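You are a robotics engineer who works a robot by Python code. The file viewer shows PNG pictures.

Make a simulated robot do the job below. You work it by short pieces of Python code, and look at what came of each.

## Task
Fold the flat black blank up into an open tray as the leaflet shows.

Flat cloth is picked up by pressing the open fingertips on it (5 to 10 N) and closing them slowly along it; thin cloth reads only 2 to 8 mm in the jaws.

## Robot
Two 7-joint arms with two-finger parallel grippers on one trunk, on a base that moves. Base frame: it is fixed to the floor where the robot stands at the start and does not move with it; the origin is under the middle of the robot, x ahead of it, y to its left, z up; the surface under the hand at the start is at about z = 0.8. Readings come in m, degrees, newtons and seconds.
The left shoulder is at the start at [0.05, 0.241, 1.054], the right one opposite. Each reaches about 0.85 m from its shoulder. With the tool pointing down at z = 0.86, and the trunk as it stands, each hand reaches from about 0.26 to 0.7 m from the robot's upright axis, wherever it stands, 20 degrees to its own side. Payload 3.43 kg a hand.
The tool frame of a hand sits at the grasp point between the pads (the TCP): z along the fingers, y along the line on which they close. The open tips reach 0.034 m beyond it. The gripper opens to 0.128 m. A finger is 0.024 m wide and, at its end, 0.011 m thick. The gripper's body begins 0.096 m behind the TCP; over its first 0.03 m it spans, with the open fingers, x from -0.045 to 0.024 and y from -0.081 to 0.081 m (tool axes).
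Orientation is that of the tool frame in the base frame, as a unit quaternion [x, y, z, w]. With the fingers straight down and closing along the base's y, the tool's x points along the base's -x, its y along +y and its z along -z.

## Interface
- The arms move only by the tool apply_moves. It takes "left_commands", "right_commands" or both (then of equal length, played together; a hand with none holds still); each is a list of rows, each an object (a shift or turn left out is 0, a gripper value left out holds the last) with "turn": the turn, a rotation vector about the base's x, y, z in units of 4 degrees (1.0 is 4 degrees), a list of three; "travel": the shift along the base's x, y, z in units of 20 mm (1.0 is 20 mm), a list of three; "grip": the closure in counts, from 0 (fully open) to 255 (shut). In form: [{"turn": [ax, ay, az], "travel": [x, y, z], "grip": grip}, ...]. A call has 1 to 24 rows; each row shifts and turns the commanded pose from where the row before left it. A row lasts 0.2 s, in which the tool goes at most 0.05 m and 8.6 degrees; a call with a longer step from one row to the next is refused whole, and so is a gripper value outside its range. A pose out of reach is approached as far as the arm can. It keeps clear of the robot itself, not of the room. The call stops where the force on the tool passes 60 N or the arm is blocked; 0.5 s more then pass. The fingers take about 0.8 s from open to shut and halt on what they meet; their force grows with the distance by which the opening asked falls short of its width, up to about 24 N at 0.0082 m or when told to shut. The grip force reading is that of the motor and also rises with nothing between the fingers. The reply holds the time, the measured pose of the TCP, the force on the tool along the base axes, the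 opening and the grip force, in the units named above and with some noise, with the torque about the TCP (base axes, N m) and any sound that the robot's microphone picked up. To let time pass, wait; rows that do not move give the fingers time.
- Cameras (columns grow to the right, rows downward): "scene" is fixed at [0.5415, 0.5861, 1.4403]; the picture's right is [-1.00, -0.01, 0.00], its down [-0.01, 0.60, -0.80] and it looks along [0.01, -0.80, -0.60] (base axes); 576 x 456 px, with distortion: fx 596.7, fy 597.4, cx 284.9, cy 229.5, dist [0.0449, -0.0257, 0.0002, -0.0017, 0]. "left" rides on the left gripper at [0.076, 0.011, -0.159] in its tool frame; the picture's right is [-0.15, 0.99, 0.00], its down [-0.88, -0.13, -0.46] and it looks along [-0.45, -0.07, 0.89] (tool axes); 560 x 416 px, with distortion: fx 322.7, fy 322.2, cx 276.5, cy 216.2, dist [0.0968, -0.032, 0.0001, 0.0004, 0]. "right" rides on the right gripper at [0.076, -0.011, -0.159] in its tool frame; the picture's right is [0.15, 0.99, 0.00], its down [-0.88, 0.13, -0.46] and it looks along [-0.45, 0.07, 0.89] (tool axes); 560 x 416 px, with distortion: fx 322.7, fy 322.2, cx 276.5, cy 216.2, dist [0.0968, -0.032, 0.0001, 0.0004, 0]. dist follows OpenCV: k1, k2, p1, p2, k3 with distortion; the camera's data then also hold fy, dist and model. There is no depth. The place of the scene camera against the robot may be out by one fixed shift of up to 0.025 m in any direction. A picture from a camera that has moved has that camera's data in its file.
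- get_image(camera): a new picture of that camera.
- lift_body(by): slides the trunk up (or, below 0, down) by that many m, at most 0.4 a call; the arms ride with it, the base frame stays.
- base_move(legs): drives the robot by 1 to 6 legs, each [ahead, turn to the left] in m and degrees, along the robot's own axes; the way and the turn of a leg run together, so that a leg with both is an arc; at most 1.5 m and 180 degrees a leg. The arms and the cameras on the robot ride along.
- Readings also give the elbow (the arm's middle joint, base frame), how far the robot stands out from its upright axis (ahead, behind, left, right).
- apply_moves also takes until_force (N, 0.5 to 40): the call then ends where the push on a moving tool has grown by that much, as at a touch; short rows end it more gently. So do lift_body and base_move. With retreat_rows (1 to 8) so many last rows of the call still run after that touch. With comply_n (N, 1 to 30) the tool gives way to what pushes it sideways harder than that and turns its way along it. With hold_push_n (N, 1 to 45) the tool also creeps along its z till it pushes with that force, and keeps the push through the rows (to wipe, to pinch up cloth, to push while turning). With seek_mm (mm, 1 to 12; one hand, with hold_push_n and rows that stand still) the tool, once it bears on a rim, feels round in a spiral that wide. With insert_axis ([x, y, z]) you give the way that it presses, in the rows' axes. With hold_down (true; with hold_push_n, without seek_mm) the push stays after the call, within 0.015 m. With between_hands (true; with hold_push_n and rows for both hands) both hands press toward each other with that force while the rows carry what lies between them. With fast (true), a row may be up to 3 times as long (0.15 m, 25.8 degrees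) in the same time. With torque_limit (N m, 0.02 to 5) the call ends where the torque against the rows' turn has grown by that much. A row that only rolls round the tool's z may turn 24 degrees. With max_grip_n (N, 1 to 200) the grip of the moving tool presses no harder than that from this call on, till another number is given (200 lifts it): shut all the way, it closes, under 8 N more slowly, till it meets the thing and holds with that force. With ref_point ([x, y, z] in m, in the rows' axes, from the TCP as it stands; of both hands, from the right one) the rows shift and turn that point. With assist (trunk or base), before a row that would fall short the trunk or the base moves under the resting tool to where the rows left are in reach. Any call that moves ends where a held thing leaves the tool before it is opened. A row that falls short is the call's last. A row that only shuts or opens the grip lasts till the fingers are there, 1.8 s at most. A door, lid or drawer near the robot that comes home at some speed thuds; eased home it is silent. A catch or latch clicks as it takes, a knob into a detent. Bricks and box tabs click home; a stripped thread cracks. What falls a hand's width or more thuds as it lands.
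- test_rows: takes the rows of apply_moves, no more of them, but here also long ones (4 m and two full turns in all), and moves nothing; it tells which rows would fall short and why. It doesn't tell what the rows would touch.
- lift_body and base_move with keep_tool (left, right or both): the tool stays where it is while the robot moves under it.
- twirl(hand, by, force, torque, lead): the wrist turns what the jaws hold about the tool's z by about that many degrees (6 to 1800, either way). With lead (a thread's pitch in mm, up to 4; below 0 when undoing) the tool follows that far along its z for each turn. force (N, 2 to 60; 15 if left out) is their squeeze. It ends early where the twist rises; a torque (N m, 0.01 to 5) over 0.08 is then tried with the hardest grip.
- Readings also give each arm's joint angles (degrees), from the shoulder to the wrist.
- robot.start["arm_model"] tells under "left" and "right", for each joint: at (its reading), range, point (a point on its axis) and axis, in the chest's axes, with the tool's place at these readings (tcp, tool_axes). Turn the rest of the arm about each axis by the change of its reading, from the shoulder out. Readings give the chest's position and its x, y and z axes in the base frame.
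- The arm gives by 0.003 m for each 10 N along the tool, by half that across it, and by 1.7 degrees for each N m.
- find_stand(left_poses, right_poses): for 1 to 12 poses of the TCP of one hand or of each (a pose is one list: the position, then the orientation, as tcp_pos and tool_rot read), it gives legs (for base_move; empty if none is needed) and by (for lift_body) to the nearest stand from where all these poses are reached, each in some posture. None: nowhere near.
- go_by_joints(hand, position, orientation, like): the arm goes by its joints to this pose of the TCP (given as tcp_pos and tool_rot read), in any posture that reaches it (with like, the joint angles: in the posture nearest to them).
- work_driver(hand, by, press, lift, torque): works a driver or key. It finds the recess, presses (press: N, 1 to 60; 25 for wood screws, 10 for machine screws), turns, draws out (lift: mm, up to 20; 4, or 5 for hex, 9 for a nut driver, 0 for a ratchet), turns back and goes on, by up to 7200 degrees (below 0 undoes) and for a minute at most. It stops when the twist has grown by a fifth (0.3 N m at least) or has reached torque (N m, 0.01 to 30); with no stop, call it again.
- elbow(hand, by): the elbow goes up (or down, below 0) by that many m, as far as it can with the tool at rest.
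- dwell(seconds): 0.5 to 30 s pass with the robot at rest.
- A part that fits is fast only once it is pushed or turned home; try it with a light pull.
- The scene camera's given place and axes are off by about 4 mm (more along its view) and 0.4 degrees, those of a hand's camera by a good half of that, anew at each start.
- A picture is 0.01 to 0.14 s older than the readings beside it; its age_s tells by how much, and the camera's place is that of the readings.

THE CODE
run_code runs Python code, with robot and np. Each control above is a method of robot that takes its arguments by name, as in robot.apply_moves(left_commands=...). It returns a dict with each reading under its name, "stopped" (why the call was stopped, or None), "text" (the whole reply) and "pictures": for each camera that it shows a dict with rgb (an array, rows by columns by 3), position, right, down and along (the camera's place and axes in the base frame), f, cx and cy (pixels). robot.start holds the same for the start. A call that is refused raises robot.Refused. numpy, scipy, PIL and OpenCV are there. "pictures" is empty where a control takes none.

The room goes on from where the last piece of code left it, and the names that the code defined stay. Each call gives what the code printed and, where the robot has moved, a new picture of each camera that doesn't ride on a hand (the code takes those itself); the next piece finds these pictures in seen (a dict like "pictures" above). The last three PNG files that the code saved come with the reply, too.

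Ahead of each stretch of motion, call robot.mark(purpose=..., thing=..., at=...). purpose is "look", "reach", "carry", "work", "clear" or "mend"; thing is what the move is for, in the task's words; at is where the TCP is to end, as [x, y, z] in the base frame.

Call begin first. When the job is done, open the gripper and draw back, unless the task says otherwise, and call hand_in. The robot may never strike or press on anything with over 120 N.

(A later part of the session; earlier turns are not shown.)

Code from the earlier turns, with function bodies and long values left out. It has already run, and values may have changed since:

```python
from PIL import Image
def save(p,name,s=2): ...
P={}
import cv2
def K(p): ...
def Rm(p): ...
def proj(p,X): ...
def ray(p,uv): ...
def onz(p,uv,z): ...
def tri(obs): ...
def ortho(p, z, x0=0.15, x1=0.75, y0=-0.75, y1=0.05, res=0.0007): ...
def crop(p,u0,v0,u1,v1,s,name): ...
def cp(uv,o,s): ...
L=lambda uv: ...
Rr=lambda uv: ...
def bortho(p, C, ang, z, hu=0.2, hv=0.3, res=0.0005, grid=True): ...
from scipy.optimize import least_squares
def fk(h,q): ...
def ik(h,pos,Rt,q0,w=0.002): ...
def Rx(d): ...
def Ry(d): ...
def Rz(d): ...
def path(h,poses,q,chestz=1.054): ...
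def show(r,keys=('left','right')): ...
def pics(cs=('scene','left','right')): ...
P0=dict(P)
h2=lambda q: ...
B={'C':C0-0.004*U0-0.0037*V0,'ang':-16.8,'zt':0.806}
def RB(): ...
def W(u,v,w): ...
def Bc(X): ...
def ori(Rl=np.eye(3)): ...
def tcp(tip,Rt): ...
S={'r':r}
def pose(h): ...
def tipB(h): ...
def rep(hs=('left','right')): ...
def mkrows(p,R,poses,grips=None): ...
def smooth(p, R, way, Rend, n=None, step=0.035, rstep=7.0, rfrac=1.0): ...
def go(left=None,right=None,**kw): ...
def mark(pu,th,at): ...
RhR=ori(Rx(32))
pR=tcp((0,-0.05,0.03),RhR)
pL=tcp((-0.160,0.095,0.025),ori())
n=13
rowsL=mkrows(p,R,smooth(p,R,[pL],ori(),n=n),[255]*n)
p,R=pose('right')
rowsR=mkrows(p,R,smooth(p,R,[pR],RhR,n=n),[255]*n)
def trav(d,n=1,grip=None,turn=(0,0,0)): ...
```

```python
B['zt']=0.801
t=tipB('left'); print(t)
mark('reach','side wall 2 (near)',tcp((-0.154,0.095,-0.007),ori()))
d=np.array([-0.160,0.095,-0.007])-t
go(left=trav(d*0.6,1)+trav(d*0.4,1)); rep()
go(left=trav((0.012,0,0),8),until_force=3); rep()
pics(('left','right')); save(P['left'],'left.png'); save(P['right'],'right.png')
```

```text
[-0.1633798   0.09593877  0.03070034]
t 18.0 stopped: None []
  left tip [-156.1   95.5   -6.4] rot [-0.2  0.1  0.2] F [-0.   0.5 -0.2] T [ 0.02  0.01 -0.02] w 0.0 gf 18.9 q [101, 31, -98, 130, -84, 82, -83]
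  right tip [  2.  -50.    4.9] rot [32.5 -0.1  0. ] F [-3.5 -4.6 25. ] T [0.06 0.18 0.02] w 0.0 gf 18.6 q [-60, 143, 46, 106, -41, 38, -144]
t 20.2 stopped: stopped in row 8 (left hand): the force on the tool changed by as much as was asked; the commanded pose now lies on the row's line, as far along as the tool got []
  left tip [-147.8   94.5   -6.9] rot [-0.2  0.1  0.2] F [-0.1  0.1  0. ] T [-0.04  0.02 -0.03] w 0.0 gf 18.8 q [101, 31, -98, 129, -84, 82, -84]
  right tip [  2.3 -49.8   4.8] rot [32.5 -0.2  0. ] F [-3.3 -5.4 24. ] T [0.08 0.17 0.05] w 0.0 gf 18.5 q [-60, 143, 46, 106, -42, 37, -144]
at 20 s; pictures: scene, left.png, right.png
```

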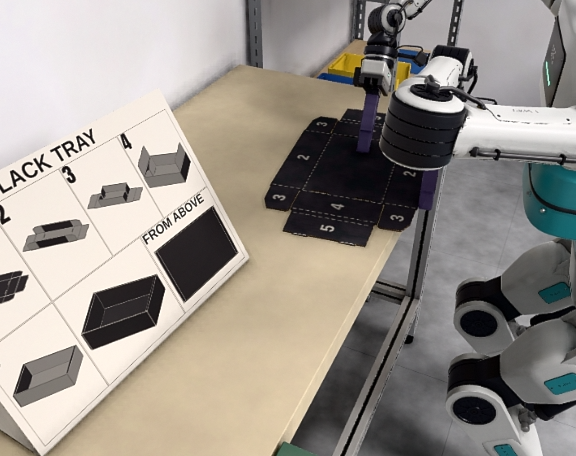

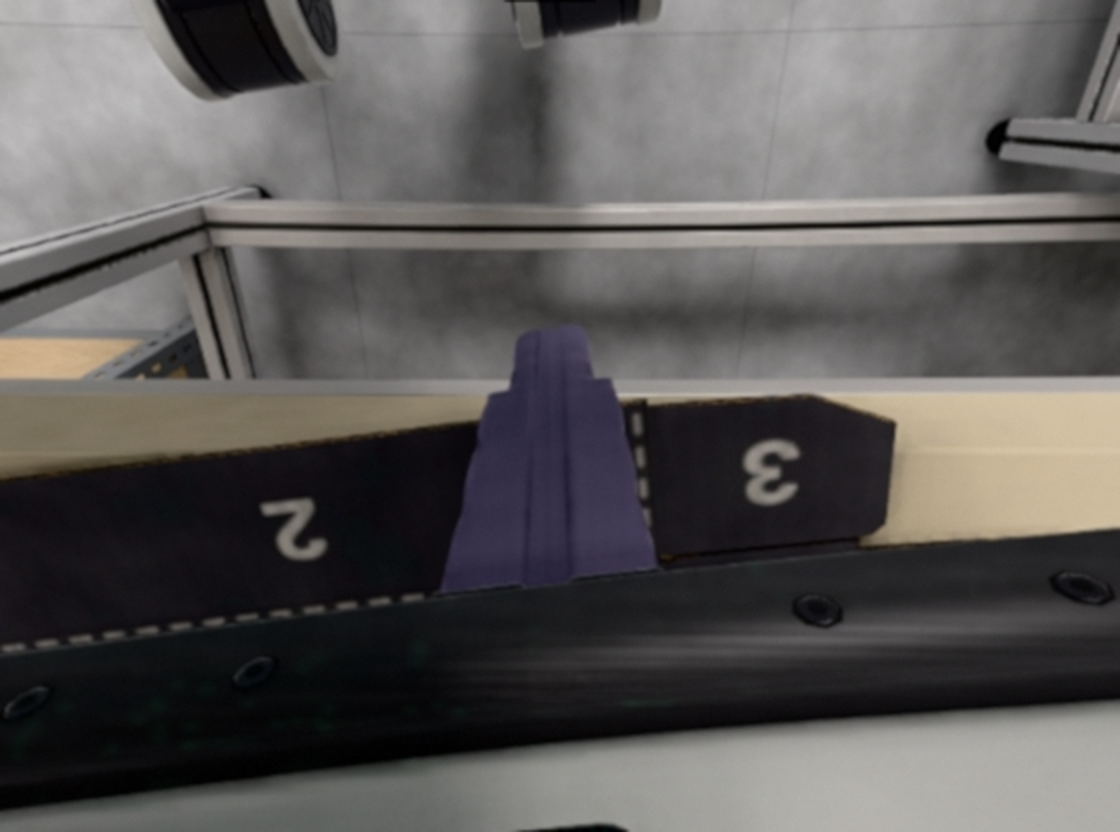

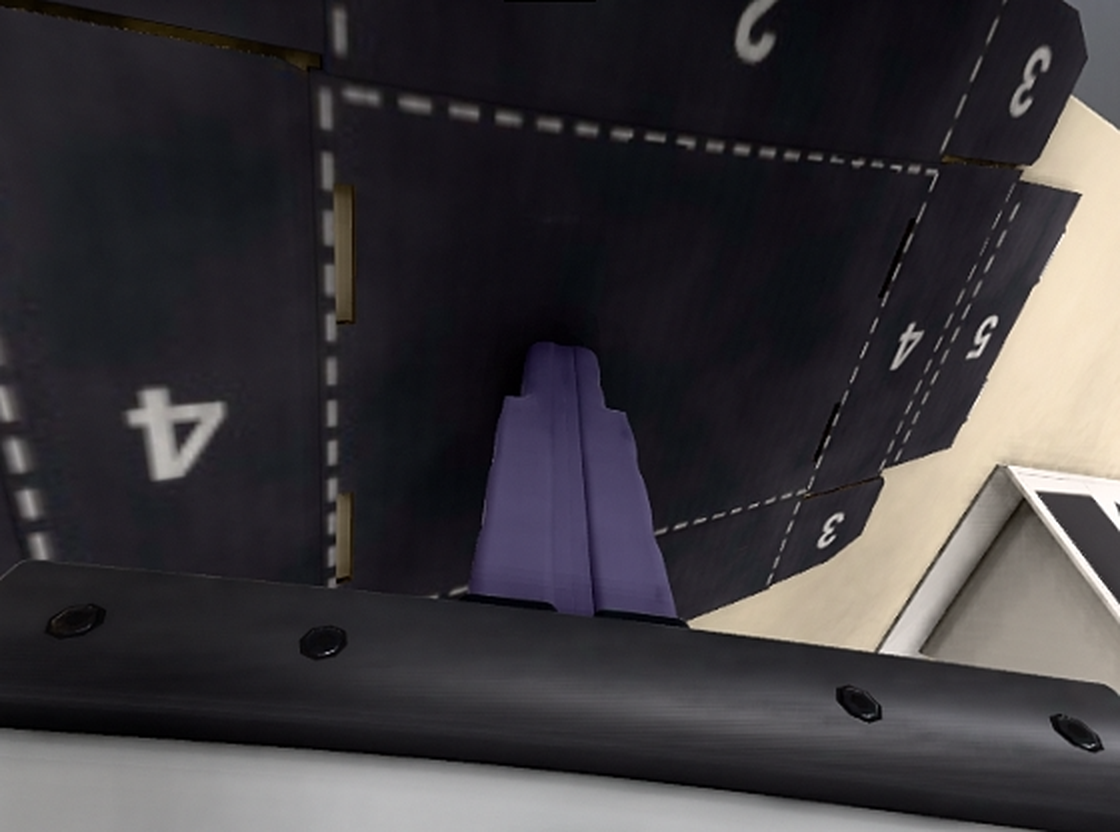

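```python
Image.fromarray(bortho(P['left'],B['C'],np.radians(B['ang']),0.804)).save('o_l.png')
Image.fromarray(bortho(P['right'],B['C'],np.radians(B['ang']),0.804)).save('o_r.png')
Image.fromarray(bortho(P0['left'],B['C'],np.radians(B['ang']),0.804)).save('o_l0.png')
p,R=pose('left')
for q in [(520,335),(585,328),(492,393),(611,380)]:
    d=ray(P['left'],[h2(q)])[0]; o=P['left']['position']
    dl=R.T@d; ol=R.T@(o-p)
    for z in (0.034,0.0):
        print(q,z,((ol+dl*(z-ol[2])/dl[2])*1000).round(1))
```

```text
(520, 335) 0.034 [15.  -9.1 34. ]
(520, 335) 0.0 [26.  -5.7  0. ]
(585, 328) 0.034 [14.2 11.1 34. ]
(585, 328) 0.0 [25.4 11.   0. ]
(492, 393) 0.034 [ -3.1 -21.4  34. ]
(492, 393) 0.0 [ 11.1 -15.8   0. ]
(611, 380) 0.034 [-4.2 17.3 34. ]
(611, 380) 0.0 [10.2 16.1  0. ]
at 20 s; pictures: o_l.png, o_r.png, o_l0.png
```

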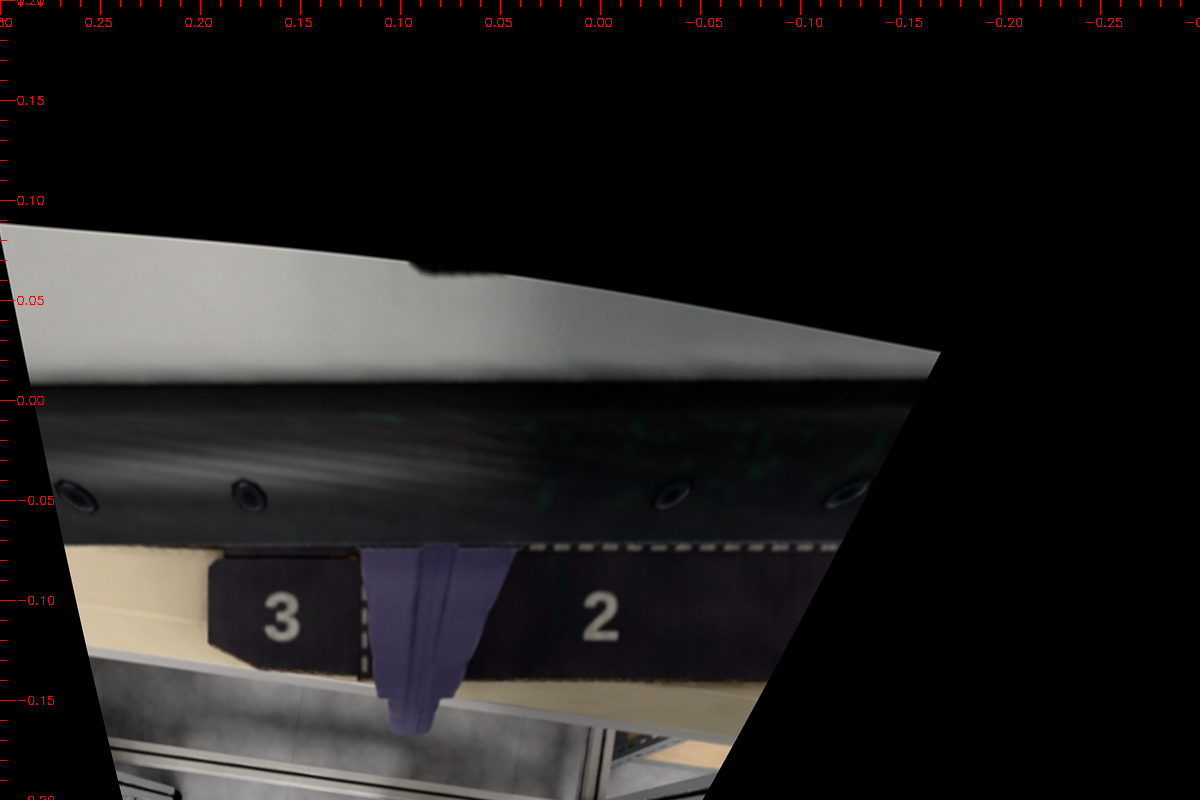

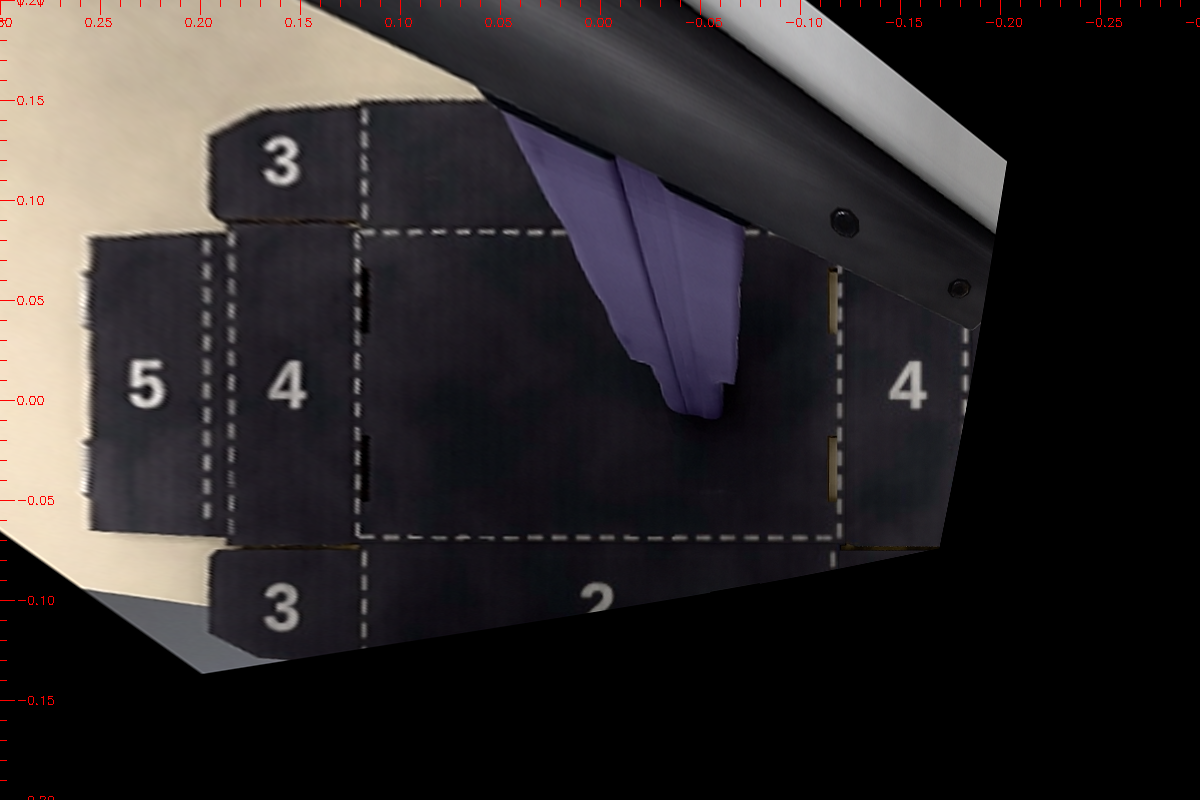

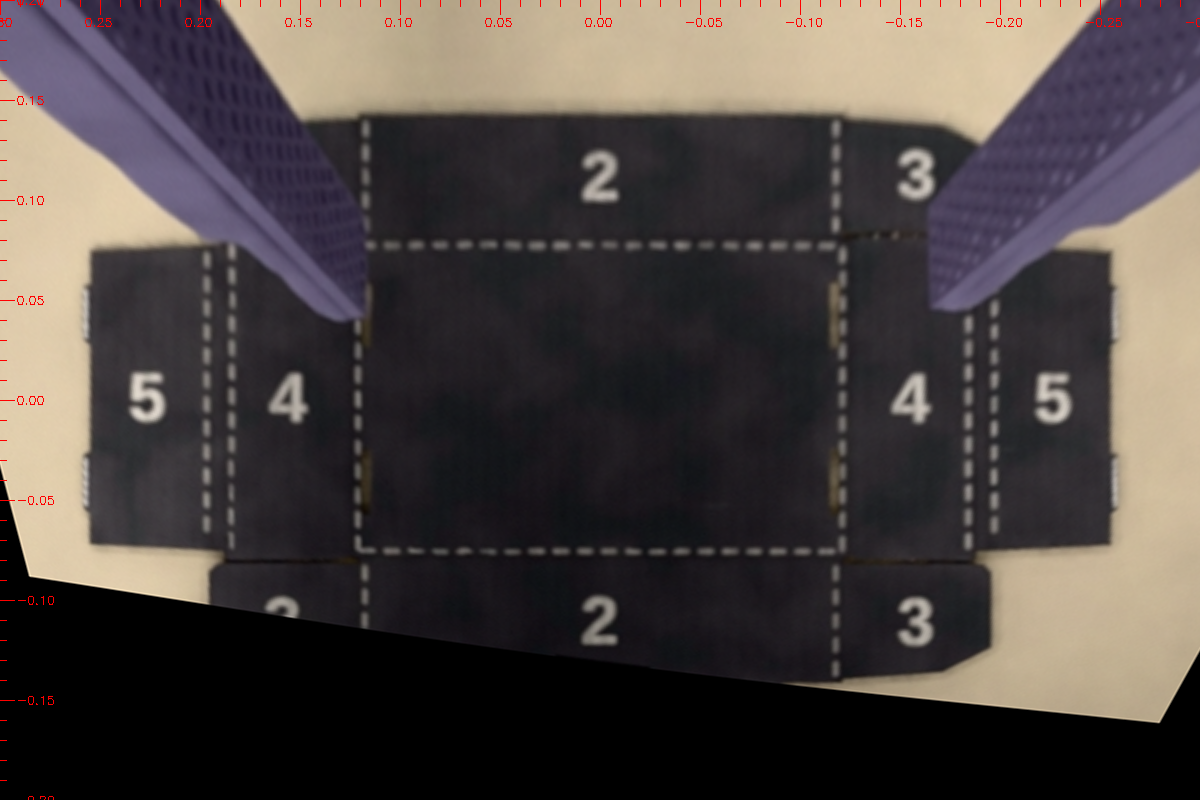

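```python
B['C']=B['C']+RB()@np.array([0.006,0,0])
HU,LW=0.0792,0.0623
def corner(th,L=LW,pre=0.0):
    a=np.radians(th); return np.array([(L-pre)*np.cos(a)+0.0015*np.sin(a),(L-pre)*np.sin(a)-0.0015*np.cos(a)])
def deltas(pts,grip=None):
    rows=[]
    for a,b in zip(pts[:-1],pts[1:]): rows+=trav(np.array(b)-np.array(a),1,grip)
    return rows
def wallpts(sgn,ths,pres):
    return [np.array([sgn*corner(t,pre=p)[0],0,corner(t,pre=p)[1]]) for t,p in zip(ths,pres)]
mark('work','side wall 2 (near)',tcp((-0.147,0.095,0.02),ori()))
go(left=deltas(wallpts(-1,[0,0,4,10,17,25],[0,.0016,.002,.002,.002,.002]))+trav((0,0,0),2)); rep(); print(RB().T@S['r']['left_mean force'])
pics(('left','right')); save(P['left'],'left.png'); save(P['right'],'right.png')
```

```text
t 22.2 stopped: None []
  left tip [-147.    95.1   17.1] rot [-0.2  0.1  0.2] F [ 0.4  0.3 -0.3] T [-0.01  0.06  0.  ] w 0.0 gf 18.8 q [103, 31, -95, 127, -80, 84, -86]
  right tip [ -4.8 -49.9   4.6] rot [32.7 -0.5 -0.1] F [-3.  -4.2 24.4] T [0.12 0.11 0.02] w 0.0 gf 18.5 q [-60, 143, 46, 106, -42, 37, -144]
[-0.17666085  0.23914628 -0.15      ]
at 22 s; pictures: scene, left.png, right.png
```

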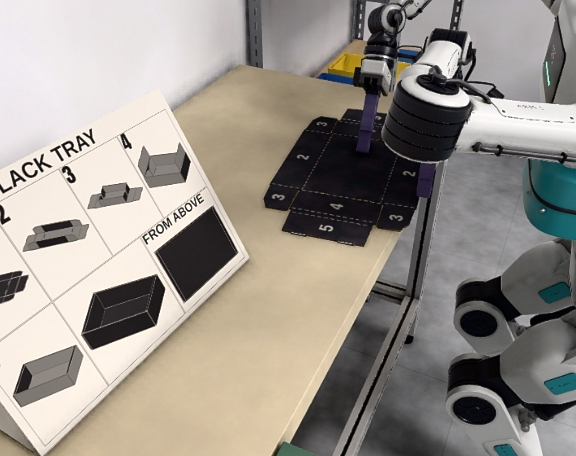

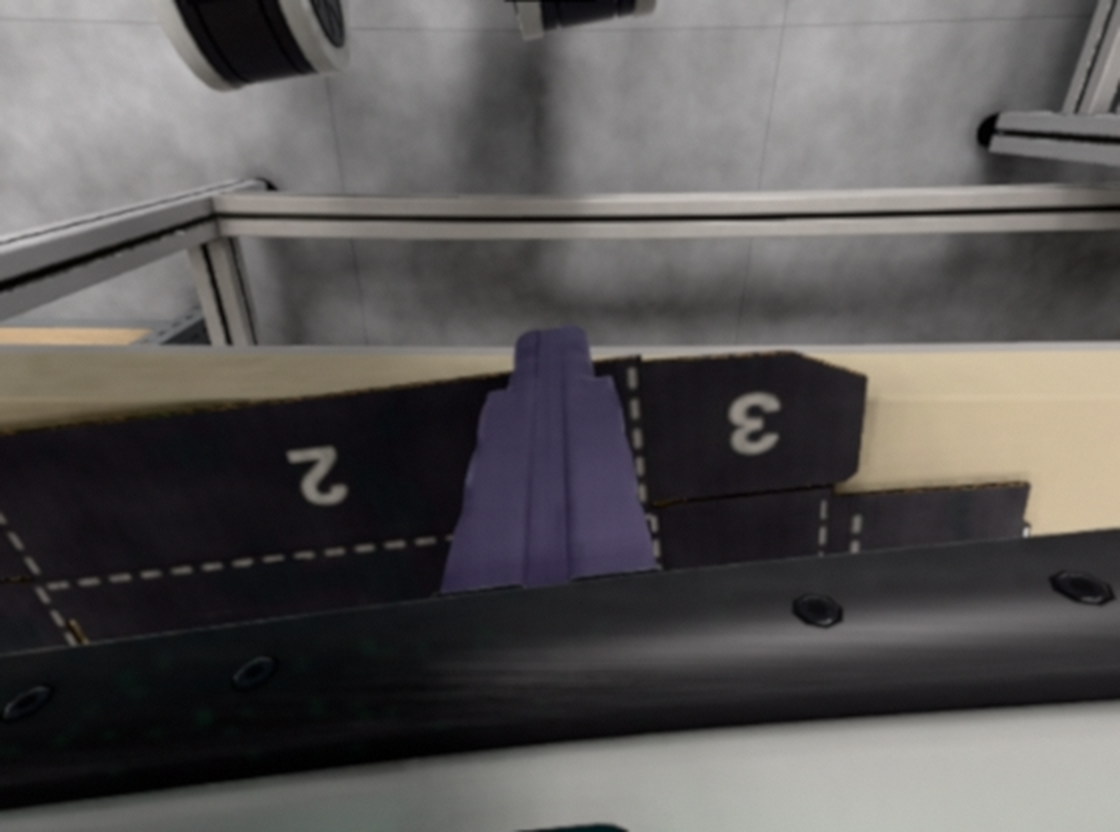

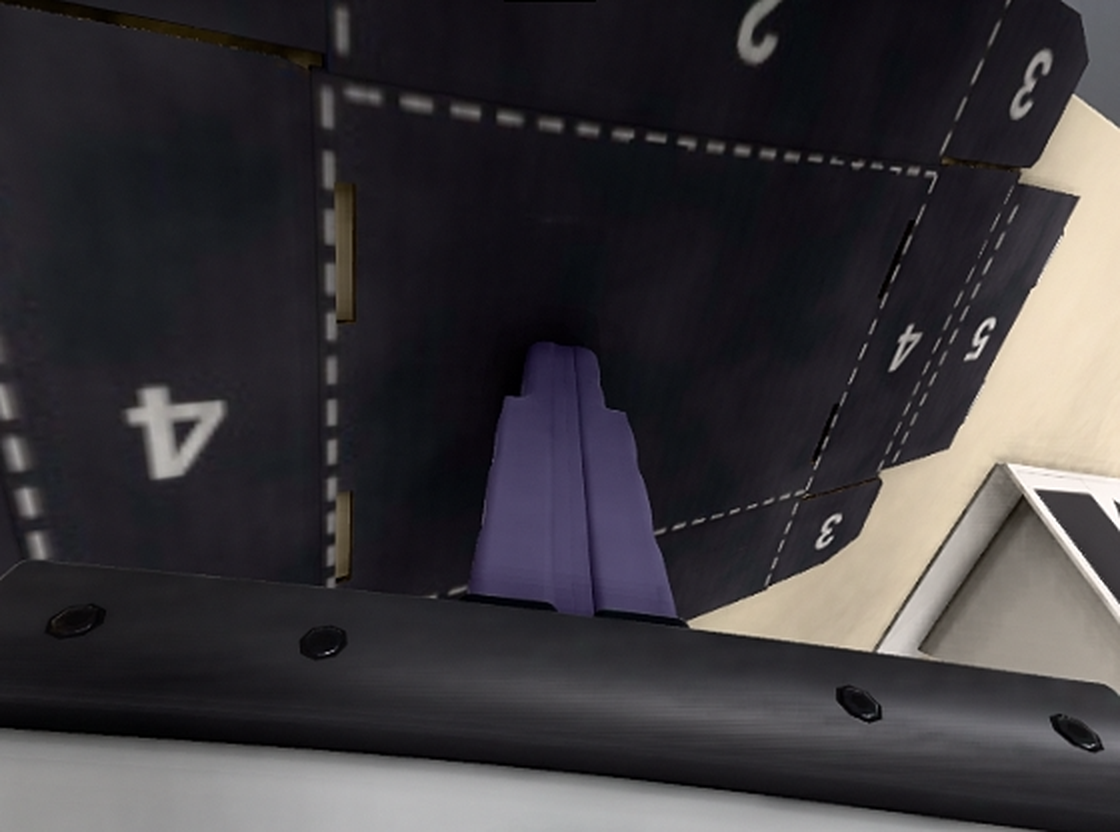

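```python
Image.fromarray(bortho(P['left'],B['C'],np.radians(B['ang']),0.804)).save('o_l.png')
Image.fromarray(bortho(P['right'],B['C'],np.radians(B['ang']),0.804)).save('o_r.png')
crop(P['left'],230,140,340,310,7,'l.png')
print(S['r']['text'])
```

```text
clock: 22.2
left_tcp_pos: [0.2946, -0.3338, 0.8521]
left_tool_rot: [0.144, 0.99, -0.002, -0.001]
left_ft_force: [0.5, 0.2, -0.3]
left_mean force: [-0.1, 0.28, -0.15]
left_torque: [0.01, 0.06, 0.0]
left_grip_width: 0.0
left_grip_force: 18.8
left_joint angles: [103.0, 31.1, -95.2, 126.9, -80.0, 84.4, -86.0]
left_elbow: [0.3827, -0.0463, 1.1145]
right_tcp_pos: [0.3832, -0.5313, 0.8342]
right_tool_rot: [0.141, 0.949, 0.278, 0.045]
right_ft_force: [-4.1, -3.1, 24.4]
right_mean force: [-4.13, -2.63, 24.66]
right_still pressing with: 25
right_torque: [0.15, 0.07, 0.02]
right_grip_width: 0.0
right_grip_force: 18.5
right_joint angles: [-59.9, 143.2, 46.2, 105.6, -41.5, 37.2, -144.2]
right_elbow: [0.1292, -0.8087, 1.1695]
left joints allow a turn about the tool's z of: [80.0, -300.0]
trunk travel left (down, up): [-0.224, 0.177]
robot x, y, heading: [-0.0303, -0.3297, -15.8]
stands out: [0.499, 0.28, 0.443, 0.489]
chest position: [-0.0297, -0.3303, 1.0522]
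chest axes: [[0.9624, -0.2717, 0.0021], [0.2717, 0.9624, 0.0], [-0.002, 0.0005, 1.0]]
at 22 s; pictures: o_l.png, o_r.png, l.png
```

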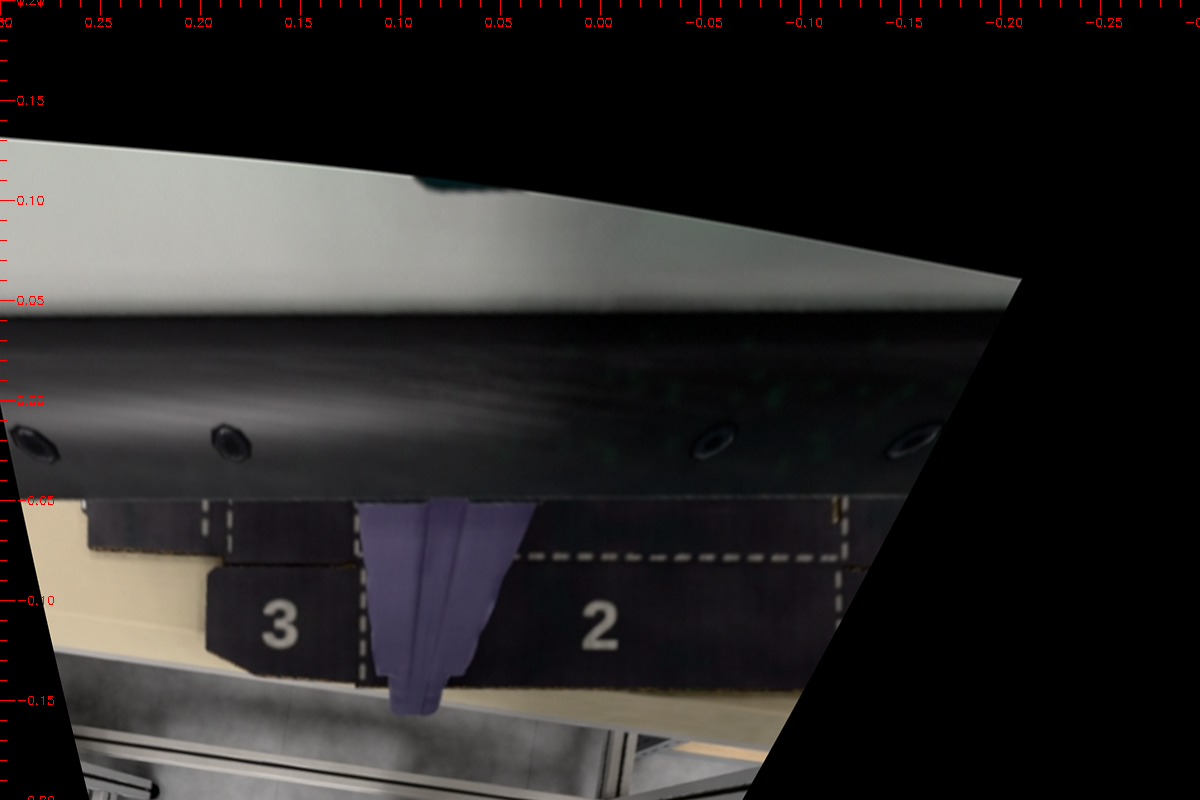

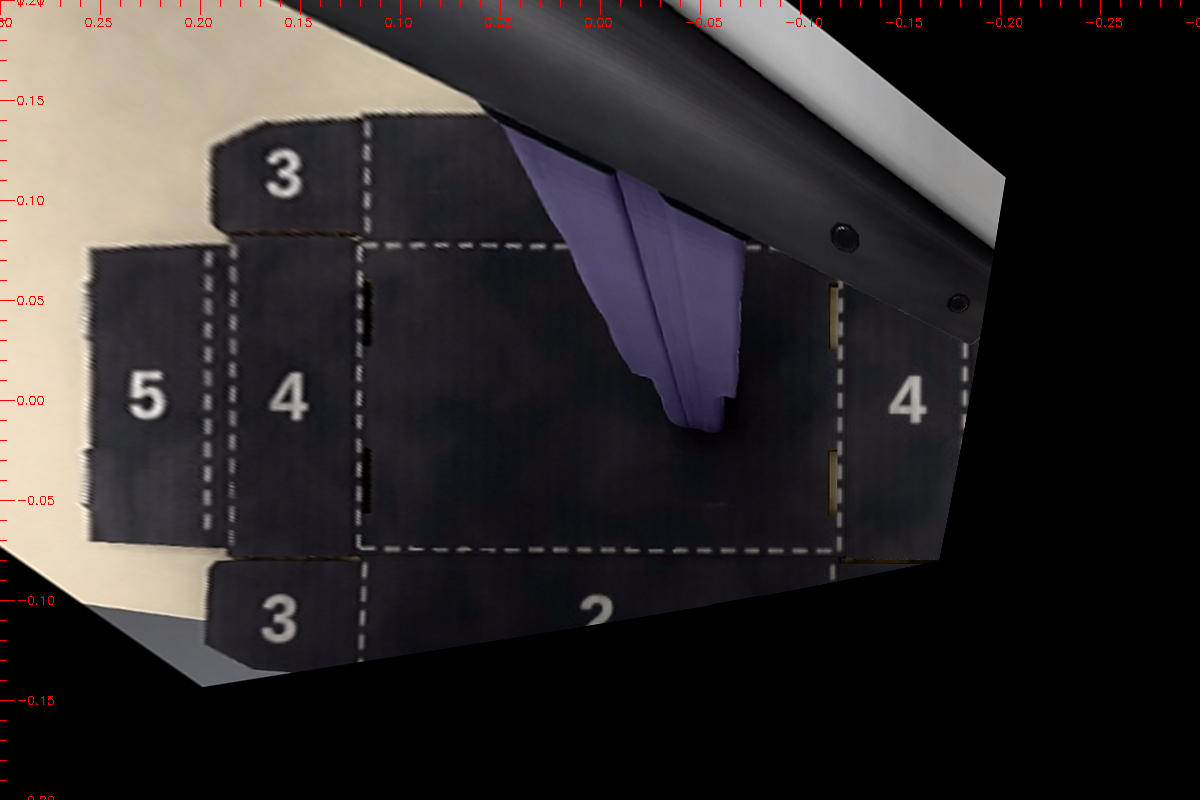

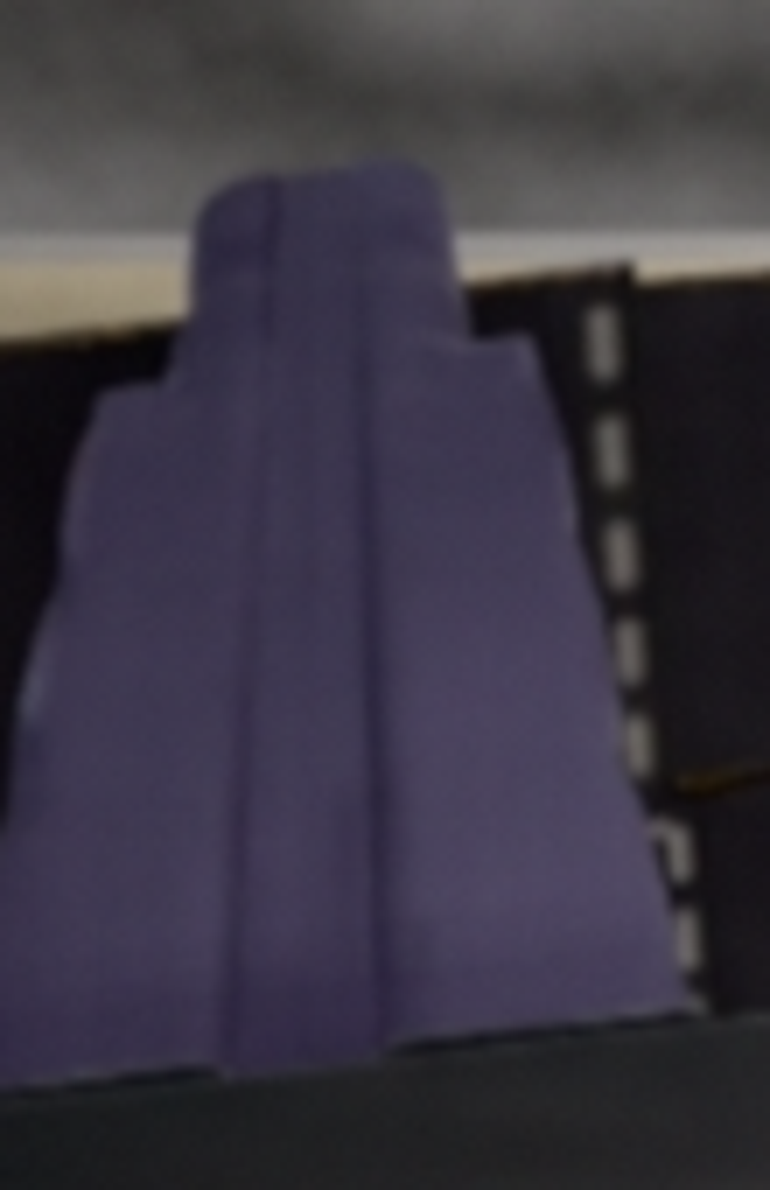

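```python
CMD={h:pose(h) for h in ('left','right')}
def sync(h): CMD[h]=pose(h)
def rows_to(h,poses,grips=None):
    return mkrows(*CMD[h],poses,grips)
def run(h,poses,grips=None,still=0,**kw):
    rows=rows_to(h,poses,grips)+trav((0,0,0),1)*still
    r=go(**{h:rows},**kw)
    if r['stopped']: sync(h)
    else: CMD[h]=poses[-1]
    return r
def TP(tip,Rl=np.eye(3)):
    R=ori(Rl); return (tcp(tip,R),R)
def mF(h): return (RB().T@np.array(S['r'].get(h+'_mean force',S['r'][h+'_ft_force']))).round(2)
def ramp(th,phi,s,pre,v=0.095):
    c=corner(th,pre=pre); Pc=np.array([-(HU-0.001)-c[0],v,0.0015+c[1]]); f=np.radians(phi)
    return TP(Pc-0.012*np.array([np.cos(f),0,np.sin(f)])+s*np.array([np.sin(f),0,-np.cos(f)]),Ry(-phi))
ps=[TP((-0.155,0.095,0.014),Ry(-5)),TP((-0.158,0.095,0.004),Ry(-11)),ramp(3,16,0.010,-0.004),ramp(3,18,0.013,-0.002),ramp(3,18,0.013,0.001),ramp(7,18,0.013,0.0025),ramp(13,18,0.013,0.003)]
tr=robot.test_rows(left_commands=rows_to('left',ps)); print(tr['text'])
if 'every row' in tr['text']:
    mark('mend','side wall 2 (near)',ps[-1][0])
    run('left',ps,still=4); rep(); print(mF('left'))
    pics(('left','right')); save(P['left'],'left.png'); save(P['right'],'right.png')
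```

```text
every row is in reach
t 24.5 stopped: None []
  left tip [-145.4   95.8   -4.1] rot [  0.  -17.6   0.2] F [-3.4  2.4 -3.4] T [0.09 0.13 0.04] w 0.0 gf 19.1 q [104, 27, -101, 141, -102, 84, -66]
  right tip [ -3.4 -48.9   3.6] rot [32.7 -0.7 -0.2] F [-2.4 -2.6 23.3] T [ 0.15  0.06 -0.06] w 0.0 gf 18.3 q [-60, 143, 46, 106, -42, 37, -144]
[-3.91  1.72 -2.73]
at 25 s; pictures: scene, left.png, right.png
```

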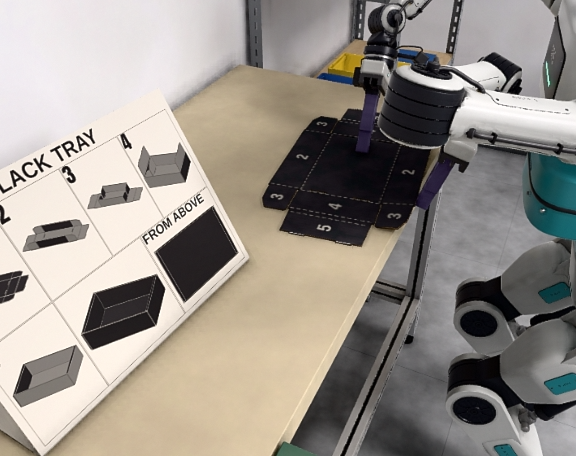

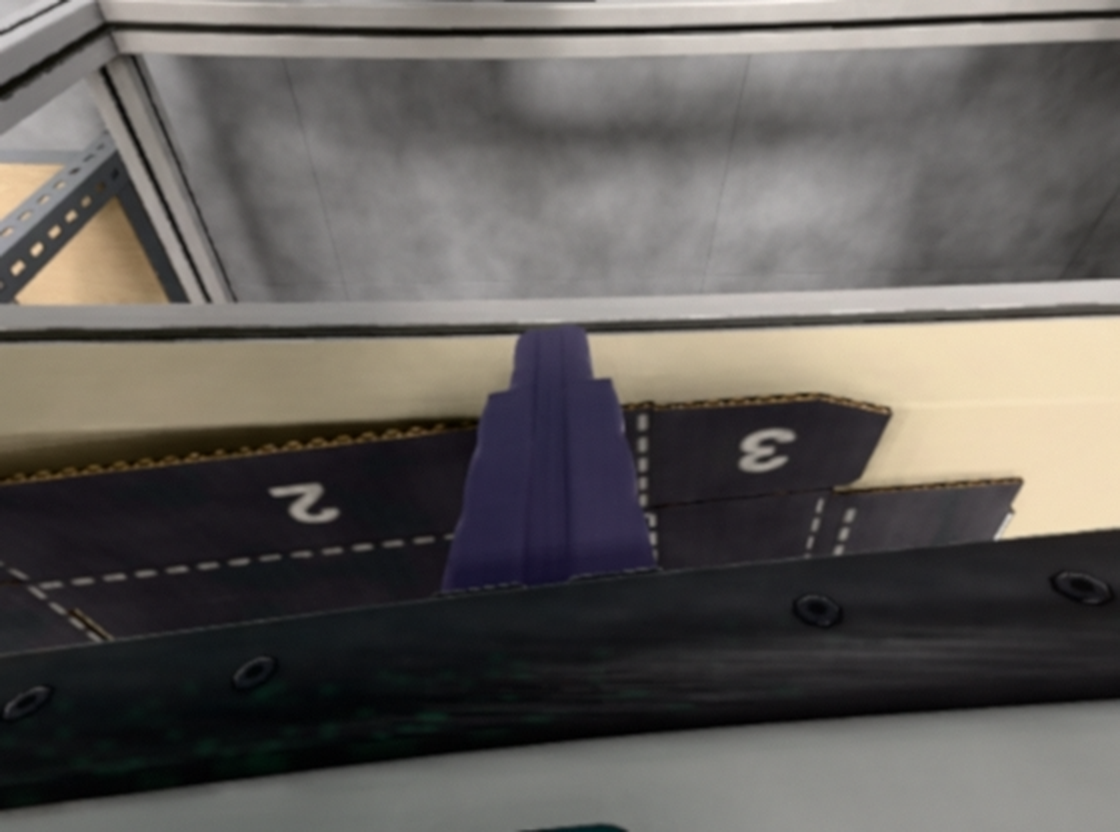

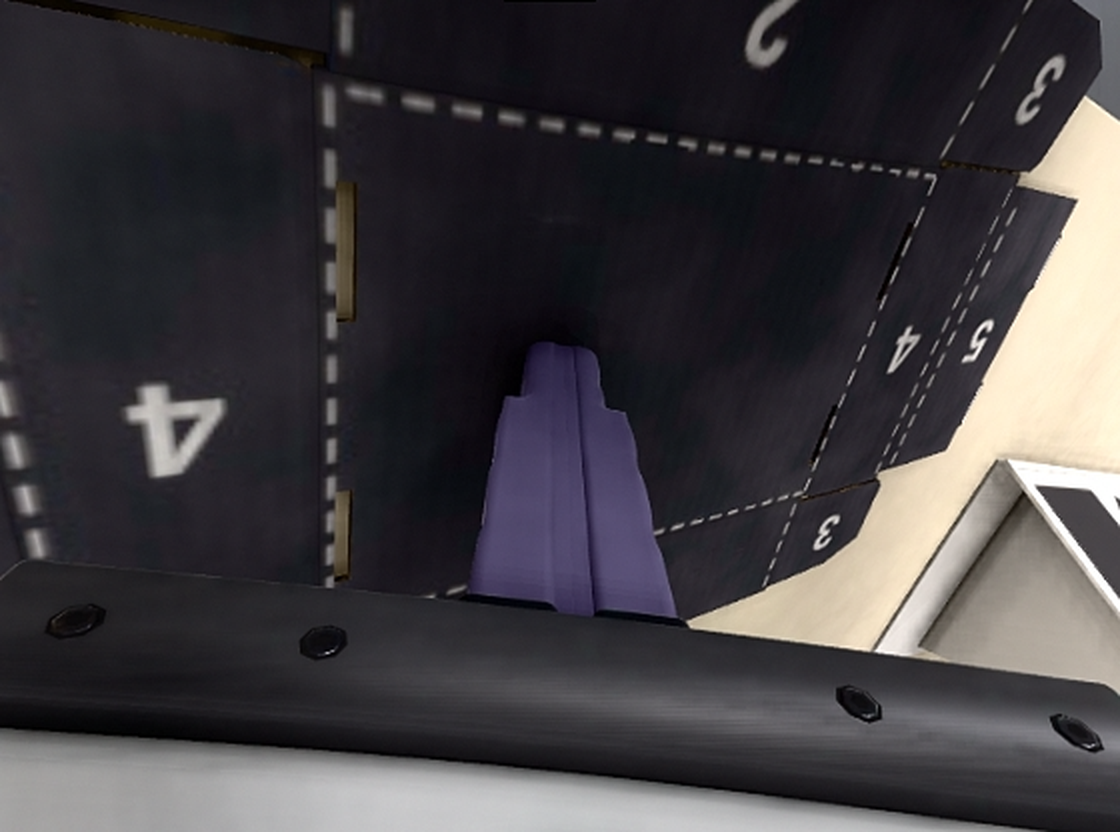

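```python
HV,HE,L4,LS,L5=0.1237,0.1202,0.0633,0.0073,0.0607
def model(A,dz=0.0015):
    # A: angles. returns dict of polylines in blank frame (midplane + dz toward the inside)
    out={}
    out['base']=np.array([[.0765,.121,0],[.0765,-.121,0],[-.0765,-.121,0],[-.0765,.121,0],[.0765,.121,0]])+[0,0,0.0015+dz]
    for su,nm in ((-1,'n'),(1,'f')):
        a=np.radians(A.get(nm,0)); d=np.array([su*np.cos(a),0,np.sin(a)]); n=np.array([-su*np.sin(a),0,np.cos(a)]); o=np.array([su*HU,0,0.0015]); V=np.array([0,1.,0])
        out[nm]=np.array([o+V*HE,o+V*HE+d*LW,o-V*HE+d*LW,o-V*HE])+n*dz
        for sv,e in ((1,'l'),(-1,'r')):
            b=np.radians(A.get(nm+e,0)); de=sv*V*np.cos(b)+n*np.sin(b); ne=n*np.cos(b)-sv*V*np.sin(b)
            out[nm+e]=np.array([o+sv*V*HE+de*x+d*y for x,y in [(0,.0038),(.071,.0038),(.075,.008),(.075,.045),(.051,.057),(0,.060)]])+ne*dz
    for sv,e in ((1,'l'),(-1,'r')):
        o=np.array([0,sv*HV,0.0015]); a=0; Uu=np.array([1.,0,0])
        for k,Lk,hw in (('4',L4,.081),('s',LS,.076),('5',L5,.074)):
            a+=np.radians(A.get(e+k,0)); d=np.array([0,sv*np.cos(a),np.sin(a)]); n=np.array([0,-sv*np.sin(a),np.cos(a)])
            out[e+k]=np.array([o+Uu*hw,o+Uu*hw+d*Lk,o-Uu*hw+d*Lk,o-Uu*hw])+n*dz; o=o+d*Lk
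    return out
OFF={'left':np.array([-0.003,-0.001,0]),'right':np.array([0.002,0,0]),'scene':np.zeros(3)}
def overlay(c,A,name,s=2,box=None,p=None):
    p=p or P[c]; im=cv2.resize(p['rgb'],None,fx=s,fy=s,interpolation=cv2.INTER_CUBIC)
    im=(255*(im/255.)**0.7).astype(np.uint8)
    for k,pl in model(A).items():
        X=np.concatenate([np.linspace(a,b,8) for a,b in zip(pl[:-1],pl[1:])])
        uv=(proj(p,np.array([W(*(x+OFF[c])) for x in X]))+0.5)*s-0.5
        for a,b in zip(uv[:-1],uv[1:]):
            if a[0]>-900 and b[0]>-900: cv2.line(im,tuple(np.round(a).astype(int).tolist()),tuple(np.round(b).astype(int).tolist()),(0,255,0),1)
    if box: im=im[box[1]*s:box[3]*s,box[0]*s:box[2]*s]
    Image.fromarray(im).save(name)
# scene camera offset from the unmoved blank (picture taken before the hands came in)
Bs=dict(B); m=model({})
obs=[(m['l5'][1],cp((170,785),(255,100),6)),(m['l5'][2],cp((665,882),(255,100),6)),(m['base'][0],cp((290,540),(255,100),6)),(m['base'][1],cp((467,203),(255,100),6)),(m['r5'][1],cp((555,53),(255,100),6)),(m['n'][2],cp((1062,290),(255,100),6)),(m['f'][1],cp((95,514),(255,100),6))]
f=lambda o:np.concatenate([proj(P['scene'],W(*(X+o)))-uv for X,uv in obs])
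s_=least_squares(f,np.zeros(3)); print(s_.x,s_.fun.round(1)); OFF['scene']=s_.x
overlay('left',{'n':9},'l.png'); overlay('right',{'n':9},'r.png'); overlay('scene',{'n':9},'s.png',5,(250,90,460,260))
```

```text
[ 0.00778801 -0.0038438   0.00955303] [-0.6 -0.2  0.1 -0.4 -0.5  0.6  0.4  0.3  0.3  0.3  0.3  0.4  0.1 -0.8]
at 25 s; pictures: l.png, r.png, s.png
```

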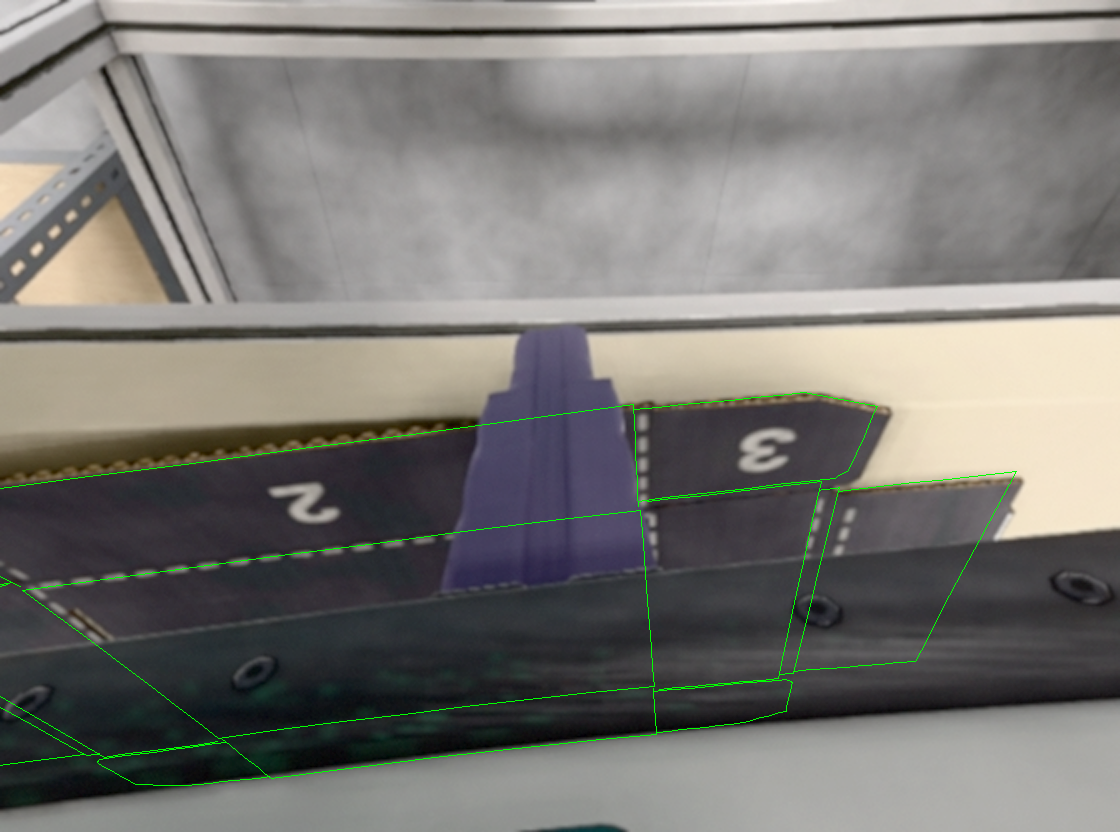

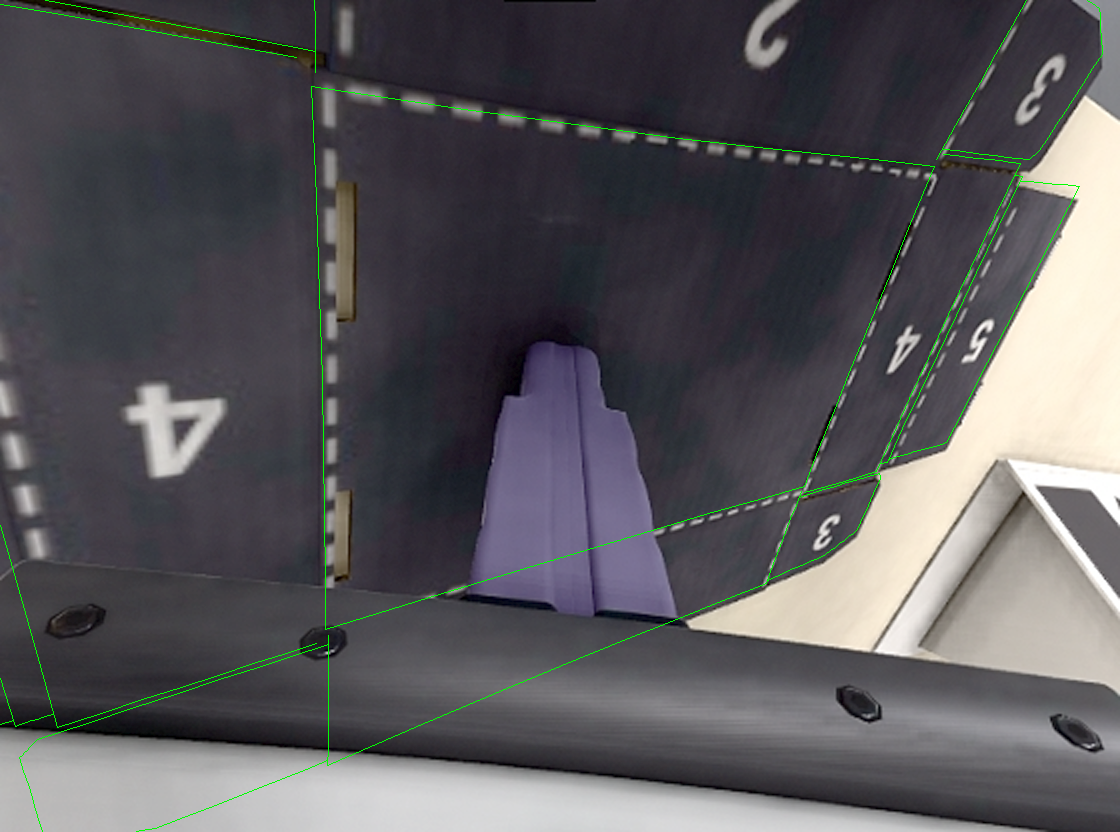

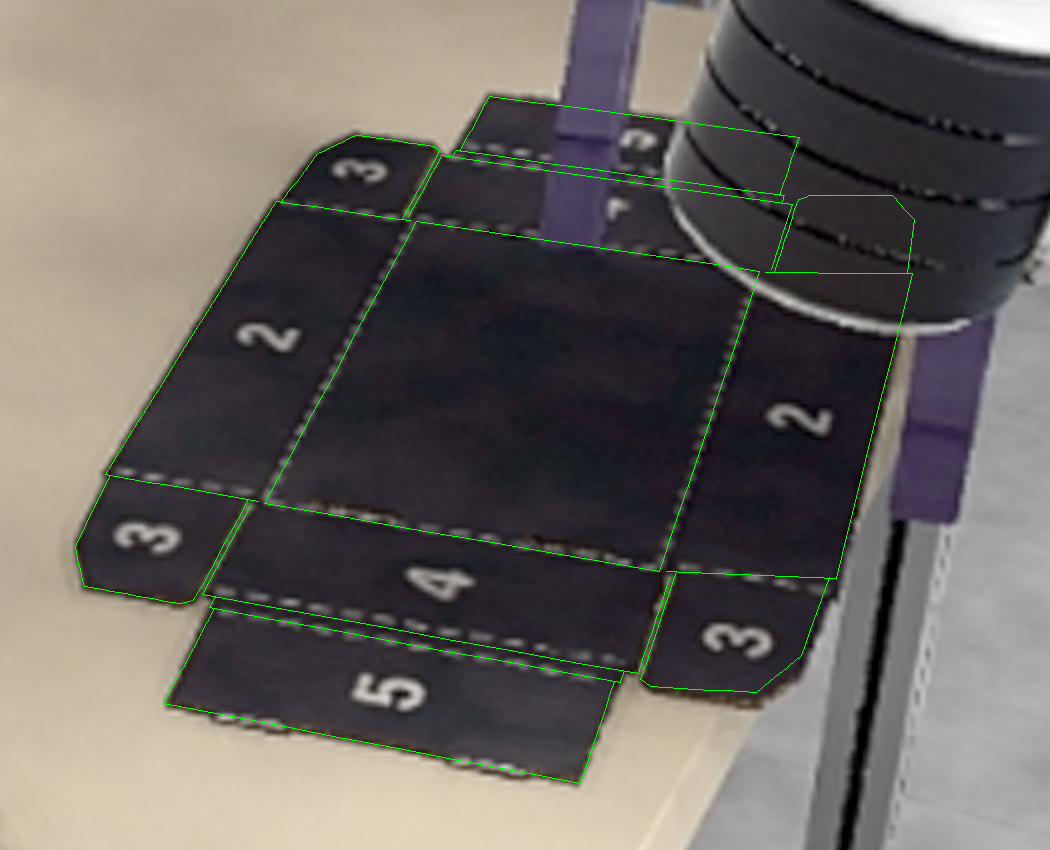

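```python
def tang(h,th,sgn=-1):
    F=-mF(h); a=np.radians(th); return 'tangential %.2f radial %.2f'%(F@np.array([-sgn*np.sin(a),0,np.cos(a)]),F@np.array([sgn*np.cos(a),0,np.sin(a)]))
mark('work','side wall 2 (near)',ramp(88,2,0.016,0.002)[0])
run('left',[ramp(19,18,0.013,0.003),ramp(27,18,0.013,0.003),ramp(34,17,0.013,0.003)],still=3); rep(('left',)); print(mF('left'),tang('left',30))
pics(); overlay('right',{'n':30},'r.png')
if np.linalg.norm(mF('left'))>1.5:
    run('left',[ramp(44,15,0.013,0.003),ramp(55,12,0.014,0.002),ramp(66,9,0.014,0.002),ramp(77,5,0.015,0.002),ramp(88,2,0.016,0.002)],still=3); rep(); print(mF('left'),tang('left',86))
    pics(); overlay('left',{'n':86},'l.png'); overlay('scene',{'n':86},'s.png',5,(250,90,460,260))
```

```text
t 25.8 stopped: None []
  left tip [-137.9   96.4   16.6] rot [  0.4 -16.2   0.2] F [-5.6  4.3 -3.2] T [0.07 0.17 0.06] w 0.0 gf 19.1 q [107, 28, -99, 139, -96, 84, -70]
[-4.91  3.34 -3.59] tangential 5.56 radial -2.46
t 27.7 stopped: None []
  left tip [-97.   96.3  45.1] rot [ 0.2 -1.9 -0.3] F [-4.4  0.1  1.8] T [-0.02  0.04  0.02] w 0.0 gf 19.0 q [106, 30, -94, 118, -78, 87, -95]
  right tip [  0.  -49.3   4. ] rot [33.  -1.4 -0.3] F [ 3.8 -2.2 23.8] T [ 0.13 -0.16 -0.12] w 0.0 gf 17.8 q [-60, 143, 46, 106, -42, 36, -144]
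[-5.48 -0.44  2.84] tangential 5.27 radial -3.22
at 28 s; pictures: scene, r.png, l.png, s.png
```

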